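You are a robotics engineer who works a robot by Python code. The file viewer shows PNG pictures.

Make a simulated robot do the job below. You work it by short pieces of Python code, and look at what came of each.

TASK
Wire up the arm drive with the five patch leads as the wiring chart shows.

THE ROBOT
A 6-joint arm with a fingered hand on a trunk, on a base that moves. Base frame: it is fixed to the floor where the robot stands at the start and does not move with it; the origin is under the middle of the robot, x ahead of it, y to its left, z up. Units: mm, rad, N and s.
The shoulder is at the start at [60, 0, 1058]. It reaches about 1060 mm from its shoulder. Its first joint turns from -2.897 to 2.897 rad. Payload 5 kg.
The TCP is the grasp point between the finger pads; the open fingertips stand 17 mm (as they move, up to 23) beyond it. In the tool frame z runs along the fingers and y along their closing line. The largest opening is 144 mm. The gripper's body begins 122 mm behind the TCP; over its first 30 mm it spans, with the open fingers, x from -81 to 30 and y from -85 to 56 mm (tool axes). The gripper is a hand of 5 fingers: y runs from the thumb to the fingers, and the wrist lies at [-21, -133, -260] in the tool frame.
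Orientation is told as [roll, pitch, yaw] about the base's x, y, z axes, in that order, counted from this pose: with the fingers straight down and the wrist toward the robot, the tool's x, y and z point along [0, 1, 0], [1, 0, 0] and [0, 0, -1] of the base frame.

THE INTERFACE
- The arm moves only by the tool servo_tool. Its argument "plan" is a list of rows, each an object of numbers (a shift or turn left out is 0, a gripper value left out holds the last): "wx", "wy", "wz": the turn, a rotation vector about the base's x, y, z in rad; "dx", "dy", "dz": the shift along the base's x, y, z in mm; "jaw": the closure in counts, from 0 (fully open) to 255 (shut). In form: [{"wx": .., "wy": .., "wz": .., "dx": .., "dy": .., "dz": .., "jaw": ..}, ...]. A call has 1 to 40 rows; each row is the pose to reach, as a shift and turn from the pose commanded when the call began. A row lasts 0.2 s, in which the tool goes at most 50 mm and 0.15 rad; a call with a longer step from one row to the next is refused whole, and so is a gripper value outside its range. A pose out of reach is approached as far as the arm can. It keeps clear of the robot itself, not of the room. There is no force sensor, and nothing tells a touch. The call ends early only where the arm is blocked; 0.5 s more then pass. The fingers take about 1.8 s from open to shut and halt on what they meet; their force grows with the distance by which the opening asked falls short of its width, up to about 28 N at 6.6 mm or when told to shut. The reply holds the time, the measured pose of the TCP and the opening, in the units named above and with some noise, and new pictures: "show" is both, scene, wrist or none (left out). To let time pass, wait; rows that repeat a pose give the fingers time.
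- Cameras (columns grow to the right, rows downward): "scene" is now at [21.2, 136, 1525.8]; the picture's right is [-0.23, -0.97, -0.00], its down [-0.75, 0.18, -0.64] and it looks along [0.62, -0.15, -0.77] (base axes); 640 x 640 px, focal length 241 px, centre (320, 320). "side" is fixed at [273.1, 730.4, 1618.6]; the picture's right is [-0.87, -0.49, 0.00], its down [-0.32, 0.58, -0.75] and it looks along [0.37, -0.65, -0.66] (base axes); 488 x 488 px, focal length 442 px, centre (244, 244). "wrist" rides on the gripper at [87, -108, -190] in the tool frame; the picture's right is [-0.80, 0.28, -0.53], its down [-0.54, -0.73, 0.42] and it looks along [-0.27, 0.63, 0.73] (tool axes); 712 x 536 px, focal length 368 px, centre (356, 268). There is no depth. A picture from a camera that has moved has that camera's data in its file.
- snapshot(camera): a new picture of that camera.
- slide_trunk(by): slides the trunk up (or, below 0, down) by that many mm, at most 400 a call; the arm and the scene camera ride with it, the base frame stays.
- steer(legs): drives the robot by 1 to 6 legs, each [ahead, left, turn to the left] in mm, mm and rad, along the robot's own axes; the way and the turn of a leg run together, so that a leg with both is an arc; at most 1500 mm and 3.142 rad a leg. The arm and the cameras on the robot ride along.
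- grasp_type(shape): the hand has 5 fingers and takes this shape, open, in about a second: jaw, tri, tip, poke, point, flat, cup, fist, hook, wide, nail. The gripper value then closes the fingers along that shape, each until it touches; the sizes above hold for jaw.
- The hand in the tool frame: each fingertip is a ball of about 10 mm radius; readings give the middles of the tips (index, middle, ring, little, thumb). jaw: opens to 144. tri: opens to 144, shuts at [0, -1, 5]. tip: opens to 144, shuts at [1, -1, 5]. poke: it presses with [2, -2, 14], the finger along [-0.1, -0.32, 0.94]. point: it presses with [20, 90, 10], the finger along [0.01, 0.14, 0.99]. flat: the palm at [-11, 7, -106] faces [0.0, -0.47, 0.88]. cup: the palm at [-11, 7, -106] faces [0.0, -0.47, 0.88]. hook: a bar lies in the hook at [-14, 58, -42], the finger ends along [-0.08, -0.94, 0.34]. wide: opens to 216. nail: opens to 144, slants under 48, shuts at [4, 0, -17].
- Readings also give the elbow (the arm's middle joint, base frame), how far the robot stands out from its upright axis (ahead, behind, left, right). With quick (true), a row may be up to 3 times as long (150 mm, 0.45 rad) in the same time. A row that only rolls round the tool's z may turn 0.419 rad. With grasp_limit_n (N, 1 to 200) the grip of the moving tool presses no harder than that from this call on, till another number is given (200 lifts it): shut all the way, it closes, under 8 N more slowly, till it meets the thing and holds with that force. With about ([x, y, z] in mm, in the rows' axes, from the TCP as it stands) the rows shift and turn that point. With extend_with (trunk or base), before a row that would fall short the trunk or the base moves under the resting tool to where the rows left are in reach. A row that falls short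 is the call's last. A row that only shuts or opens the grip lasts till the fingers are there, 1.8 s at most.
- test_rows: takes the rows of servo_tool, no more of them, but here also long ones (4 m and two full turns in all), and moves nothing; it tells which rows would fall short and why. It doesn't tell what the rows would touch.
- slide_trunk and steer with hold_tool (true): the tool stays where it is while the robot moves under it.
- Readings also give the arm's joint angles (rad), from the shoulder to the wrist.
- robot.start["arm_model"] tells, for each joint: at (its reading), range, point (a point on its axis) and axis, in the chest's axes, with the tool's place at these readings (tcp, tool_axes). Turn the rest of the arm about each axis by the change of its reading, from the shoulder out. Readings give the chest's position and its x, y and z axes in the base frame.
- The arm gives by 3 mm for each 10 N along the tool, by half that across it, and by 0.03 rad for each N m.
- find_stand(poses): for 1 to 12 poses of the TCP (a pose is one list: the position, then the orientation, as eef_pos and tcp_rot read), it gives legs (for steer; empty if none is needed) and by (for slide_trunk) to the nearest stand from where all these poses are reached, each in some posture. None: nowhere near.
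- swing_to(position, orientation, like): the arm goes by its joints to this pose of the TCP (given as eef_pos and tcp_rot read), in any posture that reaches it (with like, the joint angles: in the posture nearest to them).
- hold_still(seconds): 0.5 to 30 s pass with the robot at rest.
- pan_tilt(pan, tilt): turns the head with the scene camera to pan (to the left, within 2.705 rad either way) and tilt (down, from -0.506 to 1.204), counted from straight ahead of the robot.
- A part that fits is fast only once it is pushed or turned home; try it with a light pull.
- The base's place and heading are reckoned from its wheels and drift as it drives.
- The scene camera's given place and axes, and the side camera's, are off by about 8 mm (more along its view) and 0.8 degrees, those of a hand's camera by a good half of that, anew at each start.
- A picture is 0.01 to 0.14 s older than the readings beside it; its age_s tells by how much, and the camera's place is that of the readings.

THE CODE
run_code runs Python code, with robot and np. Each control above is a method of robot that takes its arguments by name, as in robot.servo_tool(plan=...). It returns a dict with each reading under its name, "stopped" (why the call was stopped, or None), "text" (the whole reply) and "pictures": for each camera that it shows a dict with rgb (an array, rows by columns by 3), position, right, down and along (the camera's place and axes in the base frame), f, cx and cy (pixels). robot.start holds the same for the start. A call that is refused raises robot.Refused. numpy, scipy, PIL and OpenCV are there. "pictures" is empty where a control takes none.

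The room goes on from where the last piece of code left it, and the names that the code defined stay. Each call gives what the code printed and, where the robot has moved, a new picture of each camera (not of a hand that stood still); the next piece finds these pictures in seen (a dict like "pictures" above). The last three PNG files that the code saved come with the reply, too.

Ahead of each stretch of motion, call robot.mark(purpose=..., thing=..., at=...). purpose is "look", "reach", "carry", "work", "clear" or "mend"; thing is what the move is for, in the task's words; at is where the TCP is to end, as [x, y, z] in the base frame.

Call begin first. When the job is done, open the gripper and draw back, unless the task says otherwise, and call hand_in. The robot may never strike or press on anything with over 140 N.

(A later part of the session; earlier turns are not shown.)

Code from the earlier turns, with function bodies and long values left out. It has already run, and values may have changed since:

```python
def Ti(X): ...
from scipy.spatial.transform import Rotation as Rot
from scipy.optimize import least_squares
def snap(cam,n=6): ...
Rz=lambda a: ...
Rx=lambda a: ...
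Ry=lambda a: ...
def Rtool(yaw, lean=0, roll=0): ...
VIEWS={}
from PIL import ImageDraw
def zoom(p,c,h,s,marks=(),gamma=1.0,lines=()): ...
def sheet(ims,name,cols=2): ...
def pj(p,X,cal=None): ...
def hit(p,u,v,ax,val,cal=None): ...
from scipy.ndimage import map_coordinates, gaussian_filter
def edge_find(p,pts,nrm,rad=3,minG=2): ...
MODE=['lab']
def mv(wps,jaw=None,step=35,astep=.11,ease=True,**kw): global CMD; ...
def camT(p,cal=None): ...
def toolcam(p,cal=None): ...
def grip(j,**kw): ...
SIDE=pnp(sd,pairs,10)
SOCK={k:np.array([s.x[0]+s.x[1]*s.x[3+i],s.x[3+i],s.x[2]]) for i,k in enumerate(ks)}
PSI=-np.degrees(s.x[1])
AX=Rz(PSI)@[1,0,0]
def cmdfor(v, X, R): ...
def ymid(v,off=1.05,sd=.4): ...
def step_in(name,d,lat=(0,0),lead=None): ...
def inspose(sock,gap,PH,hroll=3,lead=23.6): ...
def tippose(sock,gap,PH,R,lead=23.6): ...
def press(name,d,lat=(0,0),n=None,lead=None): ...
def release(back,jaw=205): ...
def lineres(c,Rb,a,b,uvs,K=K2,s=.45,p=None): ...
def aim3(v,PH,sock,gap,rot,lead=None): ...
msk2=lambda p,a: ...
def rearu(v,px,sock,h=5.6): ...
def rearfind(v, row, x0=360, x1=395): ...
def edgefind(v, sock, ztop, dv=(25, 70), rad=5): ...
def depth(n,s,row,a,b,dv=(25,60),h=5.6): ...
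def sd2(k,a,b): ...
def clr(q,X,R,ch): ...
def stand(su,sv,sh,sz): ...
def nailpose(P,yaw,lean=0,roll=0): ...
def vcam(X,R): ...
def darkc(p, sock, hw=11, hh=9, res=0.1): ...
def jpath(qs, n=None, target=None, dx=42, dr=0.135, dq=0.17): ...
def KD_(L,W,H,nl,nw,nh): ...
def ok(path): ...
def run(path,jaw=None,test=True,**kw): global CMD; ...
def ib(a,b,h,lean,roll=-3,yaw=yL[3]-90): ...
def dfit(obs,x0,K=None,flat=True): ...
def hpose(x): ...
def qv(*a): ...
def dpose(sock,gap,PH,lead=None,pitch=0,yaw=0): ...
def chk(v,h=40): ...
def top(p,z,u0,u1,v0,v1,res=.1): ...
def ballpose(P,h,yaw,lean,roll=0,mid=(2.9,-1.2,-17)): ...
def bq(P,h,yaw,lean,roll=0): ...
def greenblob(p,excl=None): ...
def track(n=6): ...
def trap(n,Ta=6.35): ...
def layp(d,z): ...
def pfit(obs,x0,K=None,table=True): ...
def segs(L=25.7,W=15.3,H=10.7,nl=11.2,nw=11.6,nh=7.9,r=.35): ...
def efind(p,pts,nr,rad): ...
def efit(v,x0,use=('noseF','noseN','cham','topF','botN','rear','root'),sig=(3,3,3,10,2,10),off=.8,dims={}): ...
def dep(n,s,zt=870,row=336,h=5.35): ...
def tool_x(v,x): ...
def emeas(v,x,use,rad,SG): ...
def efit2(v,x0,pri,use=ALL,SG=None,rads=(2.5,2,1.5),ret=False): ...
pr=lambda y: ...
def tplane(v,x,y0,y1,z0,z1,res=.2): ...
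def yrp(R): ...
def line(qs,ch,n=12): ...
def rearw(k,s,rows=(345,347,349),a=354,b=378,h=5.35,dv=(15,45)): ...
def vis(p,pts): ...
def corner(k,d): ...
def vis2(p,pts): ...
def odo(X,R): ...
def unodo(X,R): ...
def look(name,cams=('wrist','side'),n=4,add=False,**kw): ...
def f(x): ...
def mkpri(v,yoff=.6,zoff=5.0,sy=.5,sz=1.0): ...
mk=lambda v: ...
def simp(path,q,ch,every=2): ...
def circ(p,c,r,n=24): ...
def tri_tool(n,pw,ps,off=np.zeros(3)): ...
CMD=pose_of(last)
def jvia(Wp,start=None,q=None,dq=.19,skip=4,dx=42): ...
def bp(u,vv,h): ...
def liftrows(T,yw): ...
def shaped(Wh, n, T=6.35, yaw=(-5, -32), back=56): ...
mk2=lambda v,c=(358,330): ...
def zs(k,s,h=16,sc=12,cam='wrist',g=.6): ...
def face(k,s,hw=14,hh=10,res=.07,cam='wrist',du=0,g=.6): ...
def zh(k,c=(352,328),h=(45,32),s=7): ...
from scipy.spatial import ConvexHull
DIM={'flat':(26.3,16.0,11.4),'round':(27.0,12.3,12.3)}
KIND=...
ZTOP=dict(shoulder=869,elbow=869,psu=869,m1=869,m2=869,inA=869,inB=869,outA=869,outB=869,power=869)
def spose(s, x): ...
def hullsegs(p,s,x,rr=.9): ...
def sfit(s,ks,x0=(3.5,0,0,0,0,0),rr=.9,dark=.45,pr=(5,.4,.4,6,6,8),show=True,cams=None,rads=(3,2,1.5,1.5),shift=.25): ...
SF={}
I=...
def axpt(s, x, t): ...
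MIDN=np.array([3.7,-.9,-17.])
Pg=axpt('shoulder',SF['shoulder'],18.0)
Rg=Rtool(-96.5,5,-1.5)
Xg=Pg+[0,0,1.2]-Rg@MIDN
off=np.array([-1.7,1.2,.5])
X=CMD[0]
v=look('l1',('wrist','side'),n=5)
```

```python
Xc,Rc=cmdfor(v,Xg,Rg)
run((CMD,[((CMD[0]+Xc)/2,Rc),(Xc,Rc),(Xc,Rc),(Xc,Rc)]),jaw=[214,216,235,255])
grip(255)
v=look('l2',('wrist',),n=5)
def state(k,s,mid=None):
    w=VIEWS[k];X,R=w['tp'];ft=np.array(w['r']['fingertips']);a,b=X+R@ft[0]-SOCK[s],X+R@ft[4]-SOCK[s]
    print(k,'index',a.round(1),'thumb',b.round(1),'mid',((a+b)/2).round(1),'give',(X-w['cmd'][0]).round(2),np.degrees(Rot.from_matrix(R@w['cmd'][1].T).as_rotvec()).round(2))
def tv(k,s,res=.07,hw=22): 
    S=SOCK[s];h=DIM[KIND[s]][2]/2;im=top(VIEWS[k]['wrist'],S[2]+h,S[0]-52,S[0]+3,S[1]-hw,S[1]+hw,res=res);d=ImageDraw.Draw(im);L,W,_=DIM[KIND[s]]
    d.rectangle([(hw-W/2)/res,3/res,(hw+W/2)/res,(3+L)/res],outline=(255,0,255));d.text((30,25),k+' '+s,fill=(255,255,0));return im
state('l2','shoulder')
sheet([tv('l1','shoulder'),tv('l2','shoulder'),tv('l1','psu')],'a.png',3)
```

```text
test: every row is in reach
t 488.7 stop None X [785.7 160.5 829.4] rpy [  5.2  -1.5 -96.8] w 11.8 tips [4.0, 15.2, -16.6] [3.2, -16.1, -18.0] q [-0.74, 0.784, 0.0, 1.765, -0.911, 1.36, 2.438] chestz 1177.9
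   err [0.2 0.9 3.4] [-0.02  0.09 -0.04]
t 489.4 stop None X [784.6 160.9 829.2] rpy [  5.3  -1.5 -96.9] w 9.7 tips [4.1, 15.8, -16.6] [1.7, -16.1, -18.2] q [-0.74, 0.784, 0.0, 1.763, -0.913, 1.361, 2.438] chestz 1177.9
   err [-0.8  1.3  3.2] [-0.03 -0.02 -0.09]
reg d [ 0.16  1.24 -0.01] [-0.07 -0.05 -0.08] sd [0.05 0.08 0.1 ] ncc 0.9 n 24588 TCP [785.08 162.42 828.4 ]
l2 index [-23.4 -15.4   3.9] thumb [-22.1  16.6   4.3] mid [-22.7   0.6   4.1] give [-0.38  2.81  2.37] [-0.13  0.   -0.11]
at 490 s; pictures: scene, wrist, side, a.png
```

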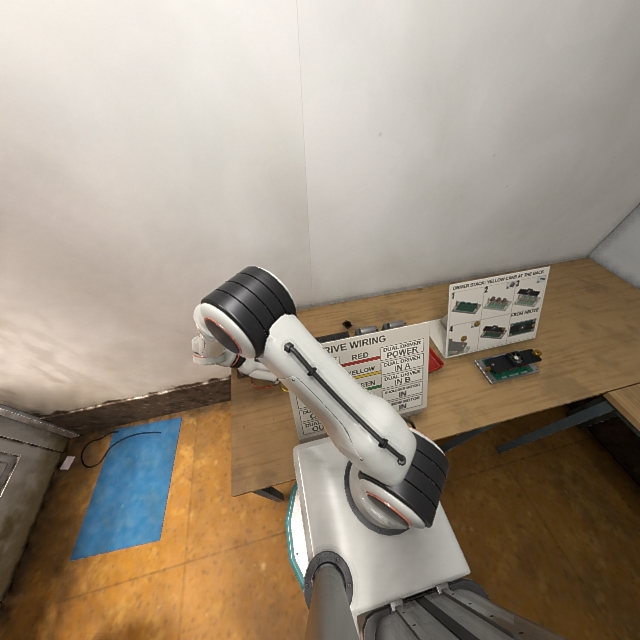

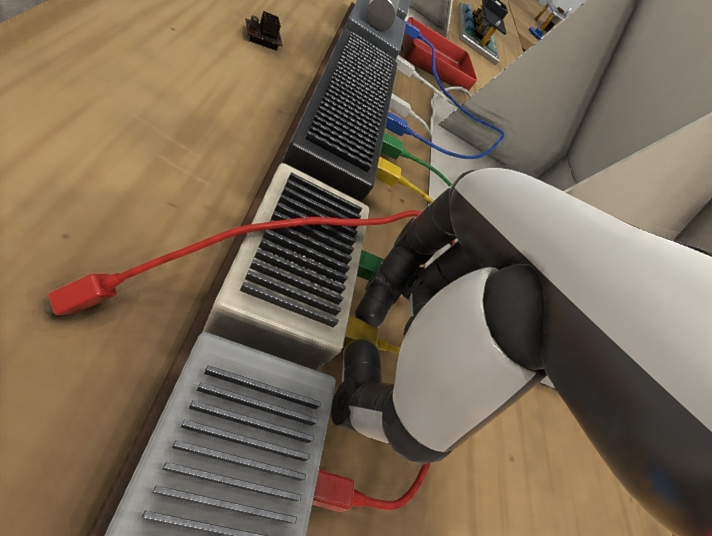

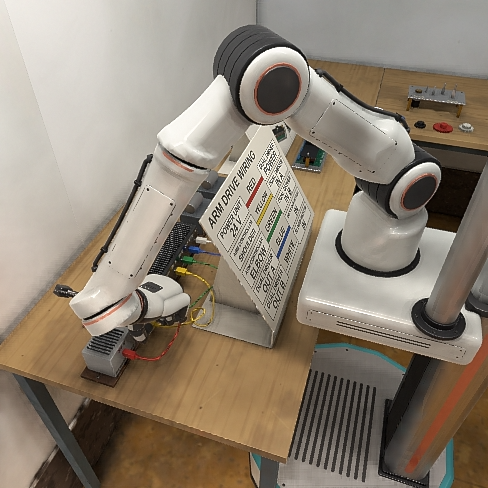

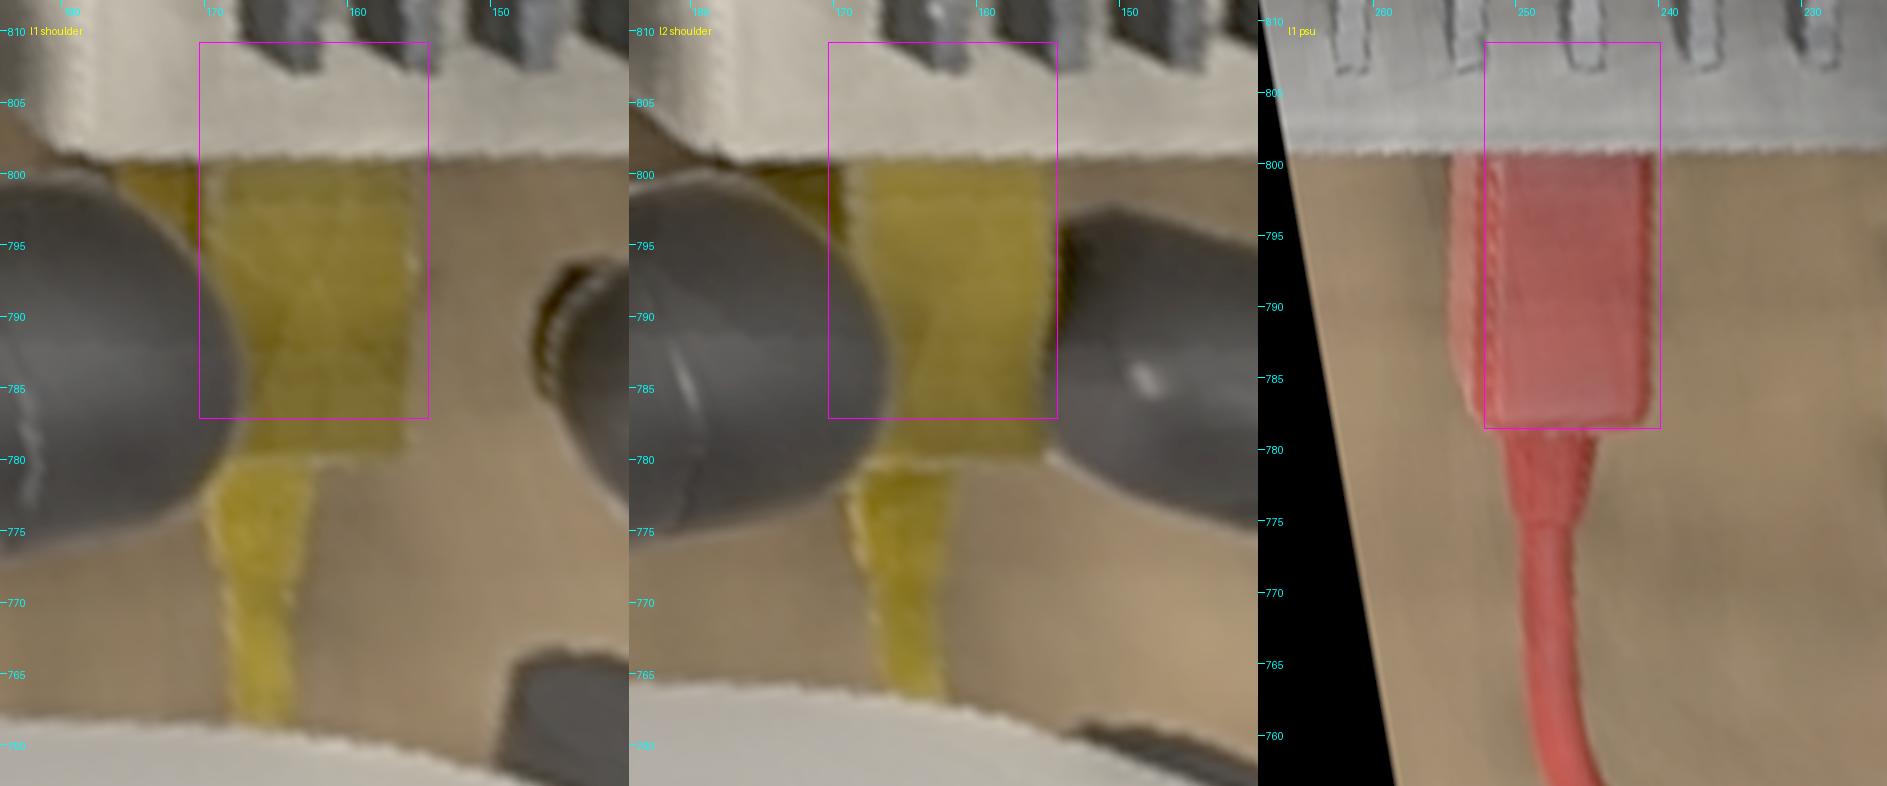

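```python
robot.mark(purpose='work',thing='yellow plug home in SHOULDER',at=list(map(float,Ti(Xg+AX*3))))
def push(name,s,d,lat=(0,0),n=None,wig=None,rows=(335,337,339),ab=(372,392)):
    n=n or int(np.ceil(abs(d)/1.8));D_=AX*d+[0,lat[0],lat[1]];W=[(CMD[0]+D_*(i+1)/n,CMD[1]) for i in range(n)]
    if wig: W+=[(W[-1][0]+[0,a,b],CMD[1]) for a,b in wig]
    run((CMD,W),test=False);v=look(name,('wrist',),n=5);state(name,s);return v
v=push('l3','shoulder',5.6,(0.1,1.0))
sheet([tv('l2','shoulder'),tv('l3','shoulder')],'a.png',2)
```

```text
t 490.6 stop None X [785.9 160.2 827.8] rpy [  5.3  -1.9 -96.9] w 9.6 tips [4.1, 15.8, -16.6] [0.2, -16.2, -17.6] q [-0.738, 0.791, 0.0, 1.756, -0.918, 1.368, 2.435] chestz 1177.4
   err [-5.2  0.4  0.8] [-0.42  0.08 -0.09]
reg d [0.43 1.54 0.12] [ 0.01 -0.07 -0.02] sd [0.05 0.08 0.1 ] ncc 0.91 n 24738 TCP [785.75 162.04 828.06]
l3 index [-22.7 -15.7   3.6] thumb [-22.8  16.6   3.1] mid [-22.8   0.5   3.4] give [-5.31  2.28  1.03] [-0.43  0.01 -0.09]
at 491 s; pictures: scene, wrist, side, a.png
```

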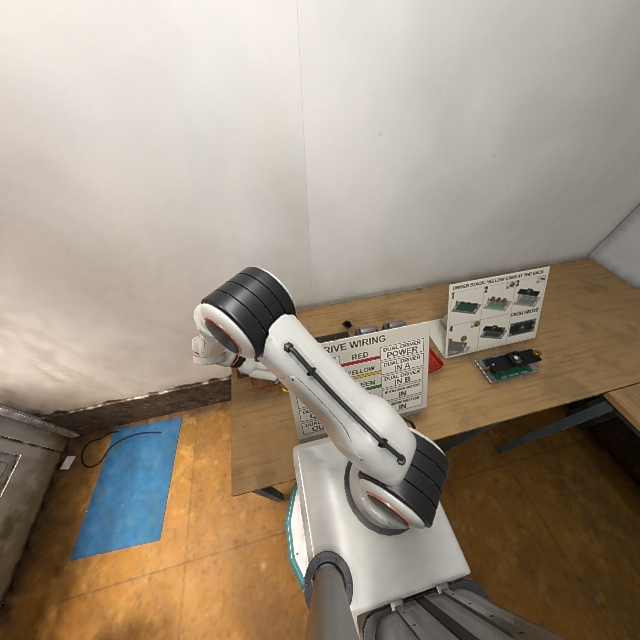

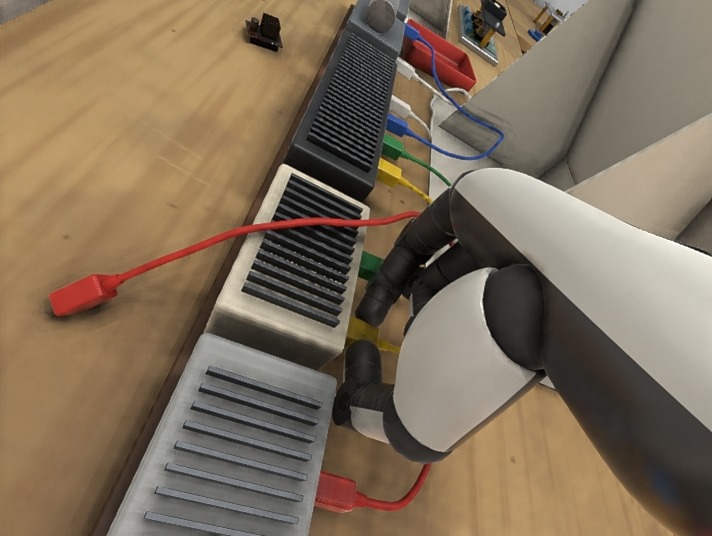

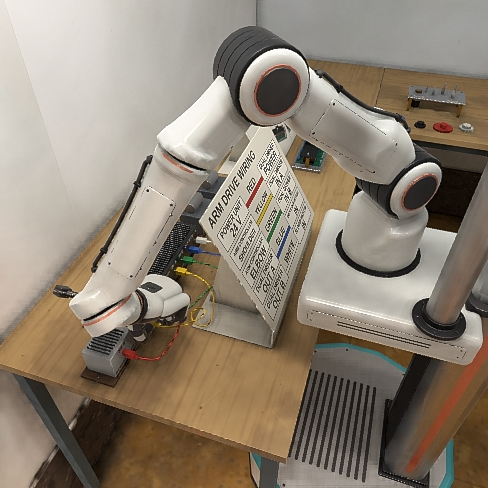

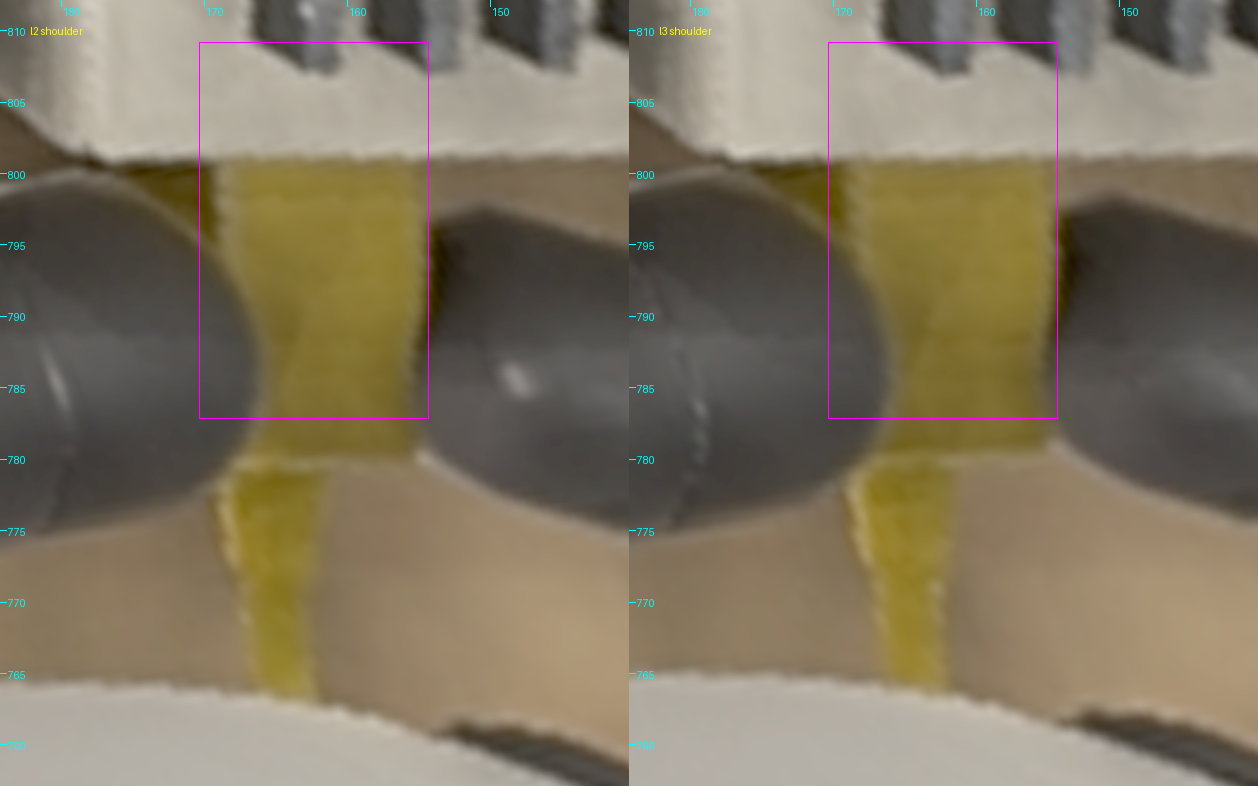

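```python
v3=v;v3['side']=snap('side',6);v3['side']['CM']=SIDE
sheet([zoom(VIEWS[k]['wrist'],(355,385),55,8,gamma=.6) for k in ('l2','l3')],'a.png',2)
zoom(v3['side'],(145,330),32,16,gamma=.7).save('b.png')
```

```text
at 491 s; pictures: a.png, b.png
```

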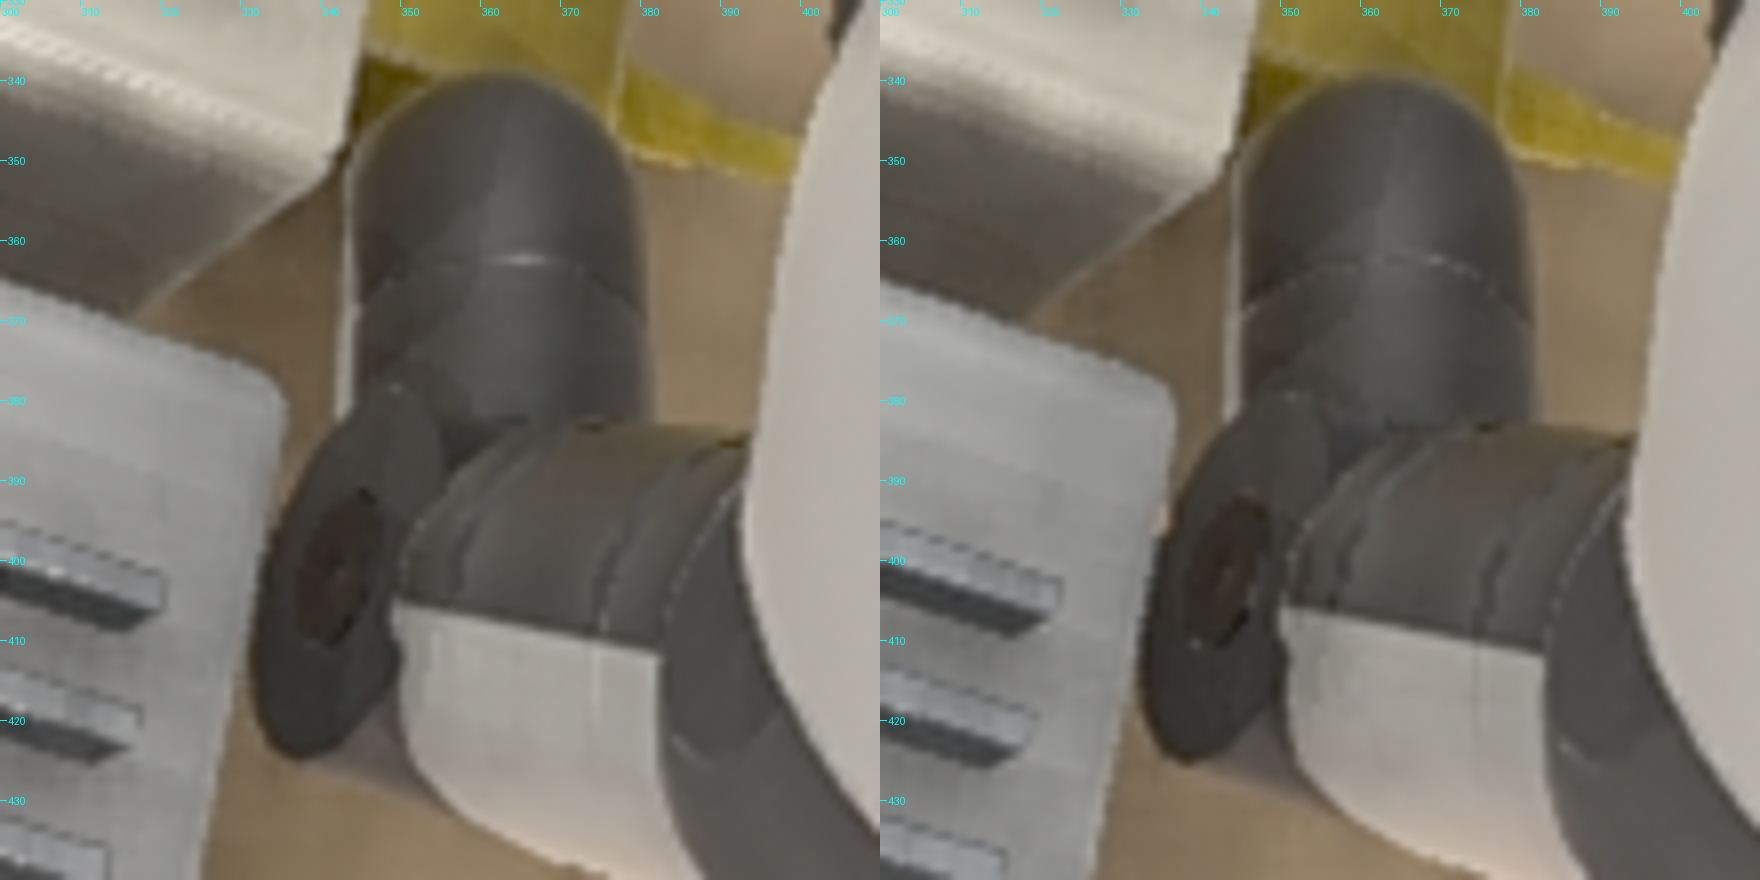

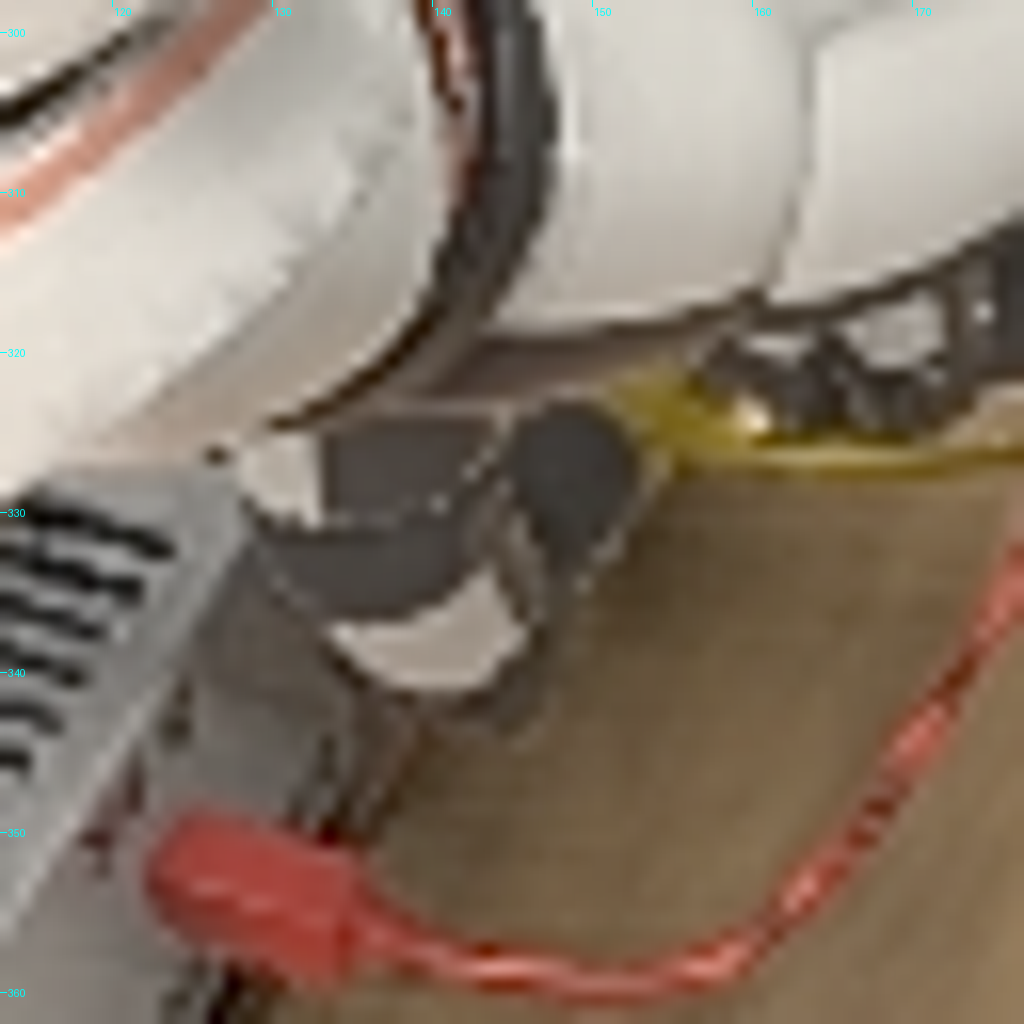

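```python
v=push('l4','shoulder',2.8,(0,0),n=2,wig=[(0,1.6),(0,1.6),(1.0,0),(0,-1.6),(0,-1.6),(-1.0,0),(0,0)])
sheet([tv('l3','shoulder'),tv('l4','shoulder')],'a.png',2)
```

```text
t 492.5 stop None X [789.5 160.1 828.1] rpy [  5.6  -1.9 -96.8] w 9.6 tips [4.1, 15.8, -16.6] [-0.1, -15.5, -18.1] q [-0.735, 0.794, 0.0, 1.747, -0.922, 1.372, 2.431] chestz 1177.4
   err [-4.4  0.3  1.1] [-0.46 -0.2   0.03]
reg d [0.32 1.27 0.04] [-0.04 -0.02 -0.06] sd [0.05 0.08 0.1 ] ncc 0.91 n 25391 TCP [789.18 161.85 828.06]
l4 index [-19.3 -15.8   3.6] thumb [-19.8  15.8   3.6] mid [-19.6  -0.    3.6] give [-4.68  2.06  1.04] [-0.52 -0.09 -0.09]
at 493 s; pictures: scene, wrist, side, a.png
```

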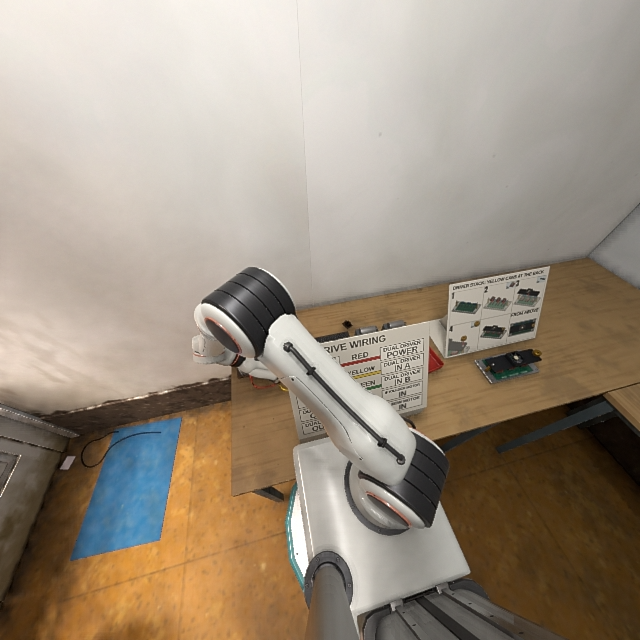

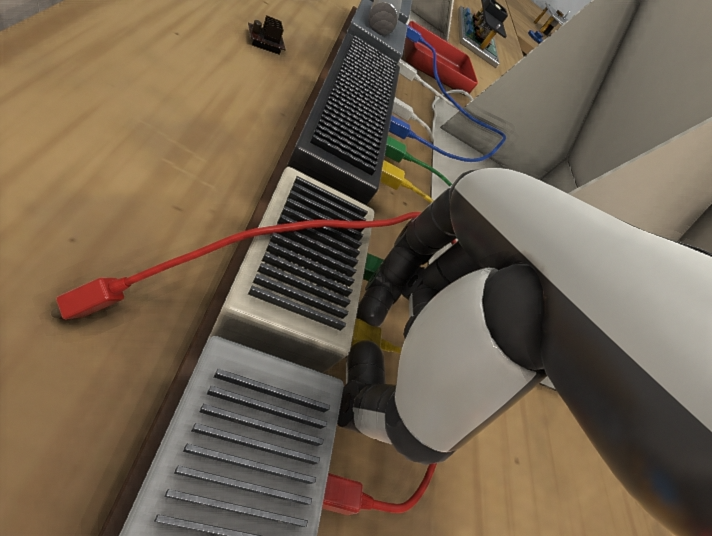

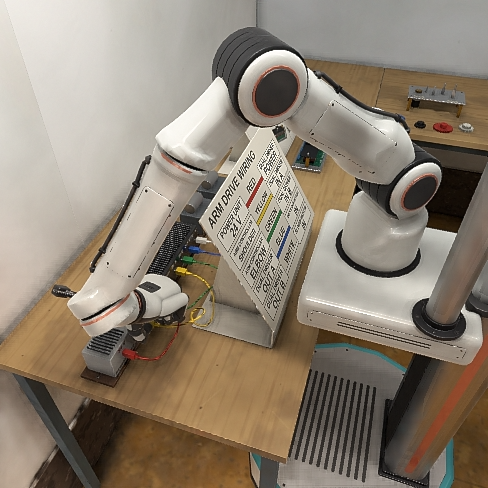

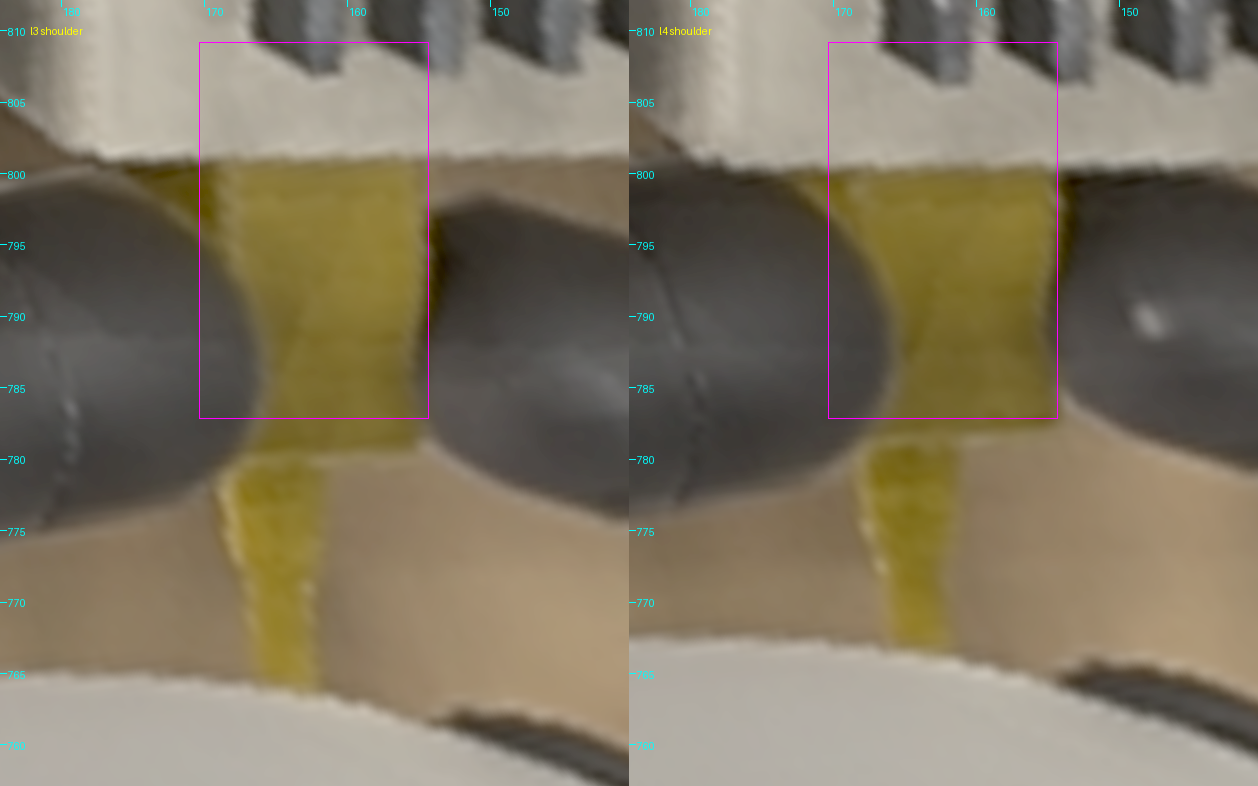

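```python
w=VIEWS['l3'];pt=toolcam(w['wrist'])
ft=np.array(w['r']['fingertips']);print('ball px',pj(pt,ft[4]),pj(pt,ft[0]))
for xx in (10,12,14,16):
    P=hit(pt,342.8,401.3,0,xx);Pw=w['tp'][0]+w['tp'][1]@P;print(xx,P.round(1),'dist from ball in yz',np.linalg.norm((P-ft[4])[1:]).round(1),(Pw-SOCK['psu']).round(1))
sheet([zoom(VIEWS[k]['wrist'],(355,385),55,8,gamma=.6) for k in ('l3','l4')],'a.png',2)
for k in ('l2','l3','l4'): rearw(k,'shoulder',rows=(334,336,338),a=370,b=388,h=5.7,dv=(-45,-20))
```

```text
ball px [363.47 361.56] [370.96 314.9 ]
10 [ 10.  -46.9 -27.6] dist from ball in yz 32.3 [ -9.6 -37.4  12.7]
12 [ 12.  -48.5 -31.8] dist from ball in yz 35.3 [ -7.8 -35.8  17.1]
14 [ 14.  -50.2 -36. ] dist from ball in yz 38.6 [ -6.  -34.2  21.4]
16 [ 16.  -51.8 -40.3] dist from ball in yz 42.2 [ -4.2 -32.7  25.8]
l2 rear [28.96, 28.86, 29.22] TCP [-24.07   0.12 -13.5 ] give [-0.38  2.81  2.37] edge (0.62, 0.15)
l3 rear [28.67, 28.78, 28.81] TCP [-23.4   -0.26 -13.84] give [-5.31  2.28  1.03] edge (0.55, 0.12)
l4 rear [27.08, 27.28, 27.41] TCP [-19.97  -0.45 -13.84] give [-4.68  2.06  1.04] edge (0.76, 0.16)
at 493 s; pictures: a.png
```

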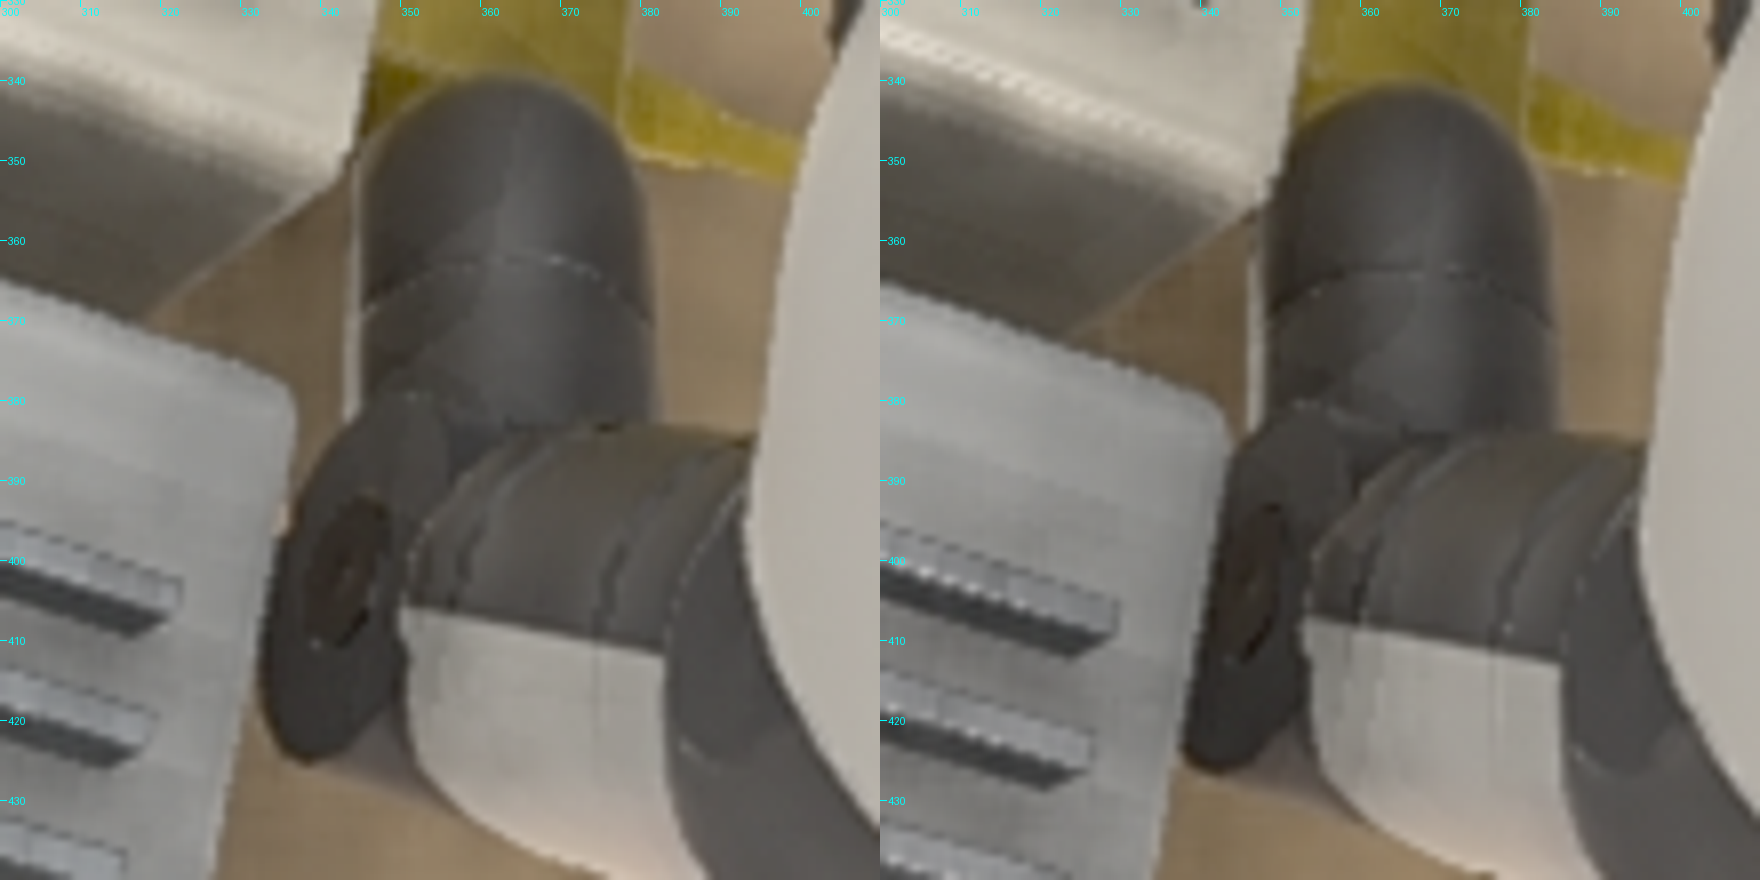

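```python
WIG=[(0,1.6),(0,1.6),(1.0,0),(0,-1.6),(0,-1.6),(-1.0,0),(0,0)]
v=push('l5','shoulder',2.6,(0.2,0),n=2,wig=WIG)
rearw('l5','shoulder',rows=(334,336,338),a=372,b=392,h=5.7,dv=(-45,-20))
sheet([tv('l4','shoulder'),tv('l5','shoulder')],'a.png',2)
```

```text
t 494.5 stop None X [790.9 161.2 828. ] rpy [  5.4  -1.9 -96.9] w 9.0 tips [4.1, 16.4, -15.6] [-0.1, -15.5, -18.1] q [-0.731, 0.796, 0.0, 1.742, -0.922, 1.372, 2.426] chestz 1177.4
   err [-5.6  1.1  1. ] [-0.39 -0.1  -0.09]
reg d [0.29 1.11 0.73] [-0.01 -0.01 -0.05] sd [0.05 0.08 0.11] ncc 0.91 n 25724 TCP [791.64 162.1  828.5 ]
l5 index [-16.8 -16.3   3. ] thumb [-17.4  16.    4.1] mid [-17.1  -0.1   3.6] give [-4.82  2.08  1.47] [-0.36 -0.05 -0.12]
l5 rear [24.6, 24.82, 24.79] TCP [-17.51  -0.2  -13.4 ] give [-4.82  2.08  1.47] edge (0.64, 0.21)
at 495 s; pictures: scene, wrist, side, a.png
```

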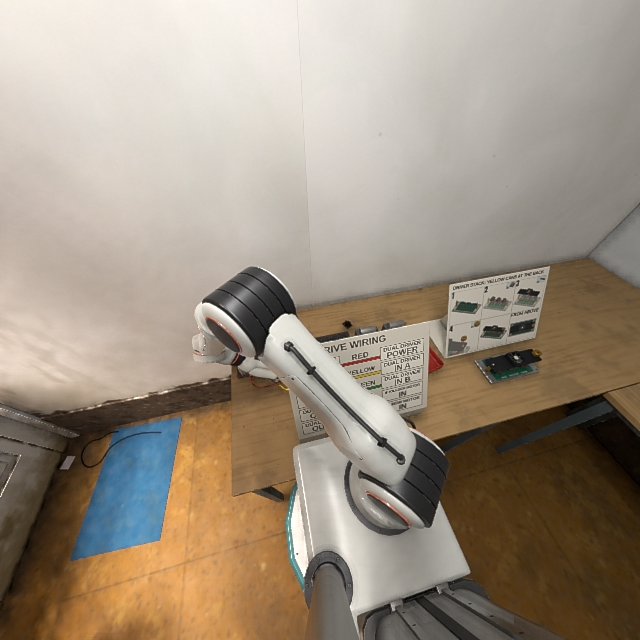

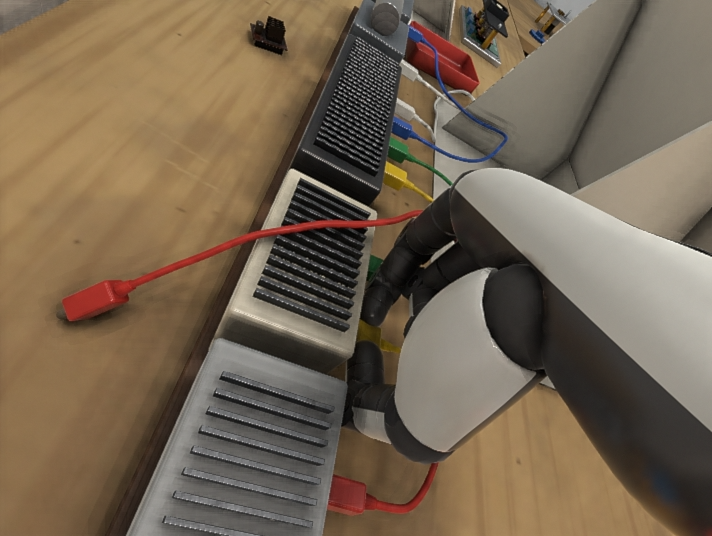

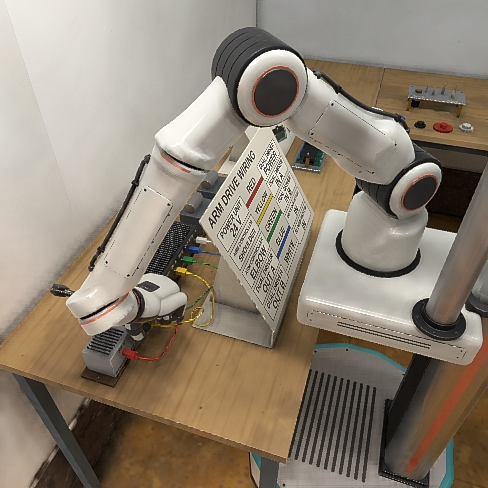

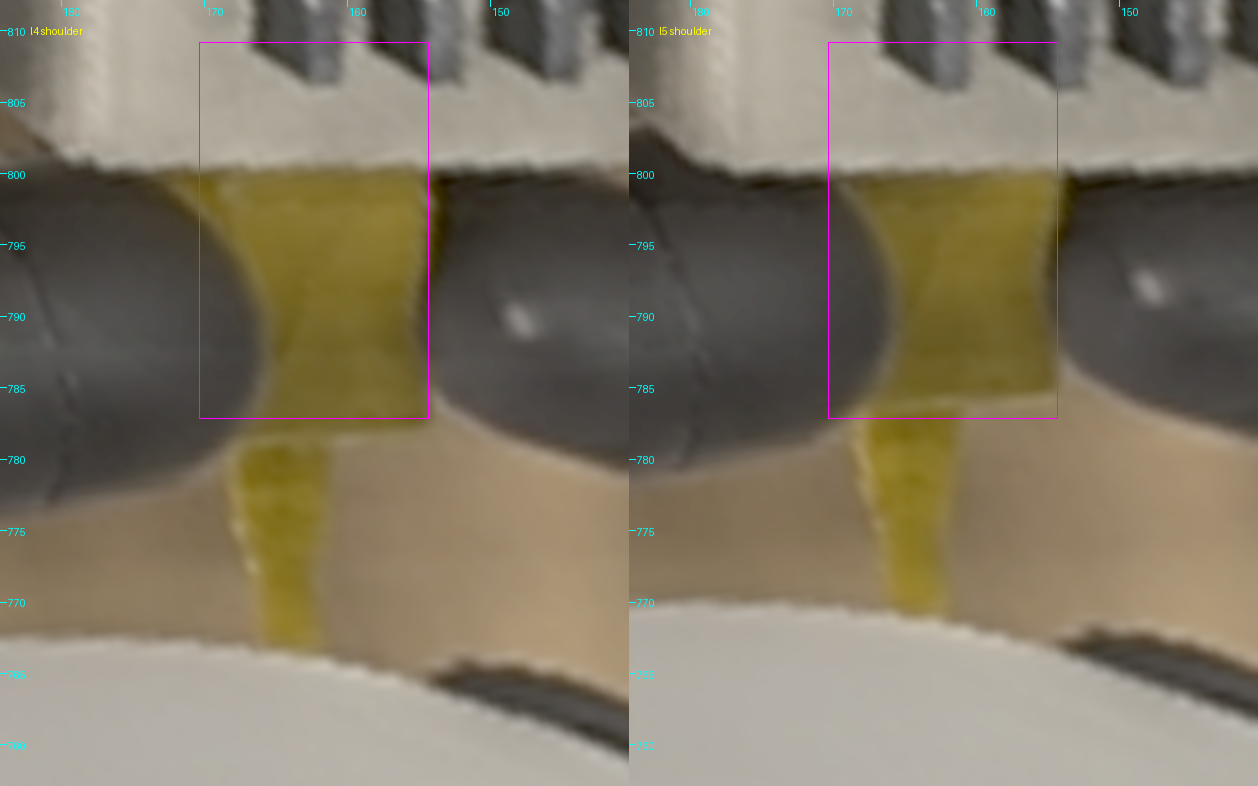

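```python
v=push('l6','shoulder',2.4,(0.1,-.2),n=2,wig=[(0,1.4),(0.8,0),(0,-1.4),(-.8,0),(0,0)])
rearw('l6','shoulder',rows=(334,336,338),a=372,b=392,h=5.7,dv=(-45,-20))
sheet([tv('l5','shoulder'),tv('l6','shoulder')],'a.png',2)
sheet([zoom(VIEWS[k]['wrist'],(365,365),70,6,gamma=.6) for k in ('l5','l6')],'b.png',2)
```

```text
t 496.0 stop None X [792.2 161.3 828.8] rpy [  5.5  -1.9 -97.1] w 9.1 tips [3.9, 16.0, -16.4] [-1.1, -16.4, -18.4] q [-0.73, 0.799, 0.0, 1.735, -0.922, 1.377, 2.426] chestz 1177.4
   err [-6.6  1.2  2. ] [-0.39 -0.15 -0.32]
reg d [ 0.18  1.21 -0.18] [ 0.01 -0.01  0.04] sd [0.05 0.08 0.11] ncc 0.9 n 25843 TCP [792.55 162.26 828.36]
l6 index [-16.2 -15.6   3.7] thumb [-17.3  17.2   4.1] mid [-16.8   0.8   3.9] give [-6.31  2.12  1.53] [-0.4  -0.14 -0.29]
l6 rear [24.62, 24.51, 24.65] TCP [-16.6   -0.04 -13.54] give [-6.31  2.12  1.53] edge (0.78, 0.22)
at 496 s; pictures: scene, wrist, side, a.png, b.png
```

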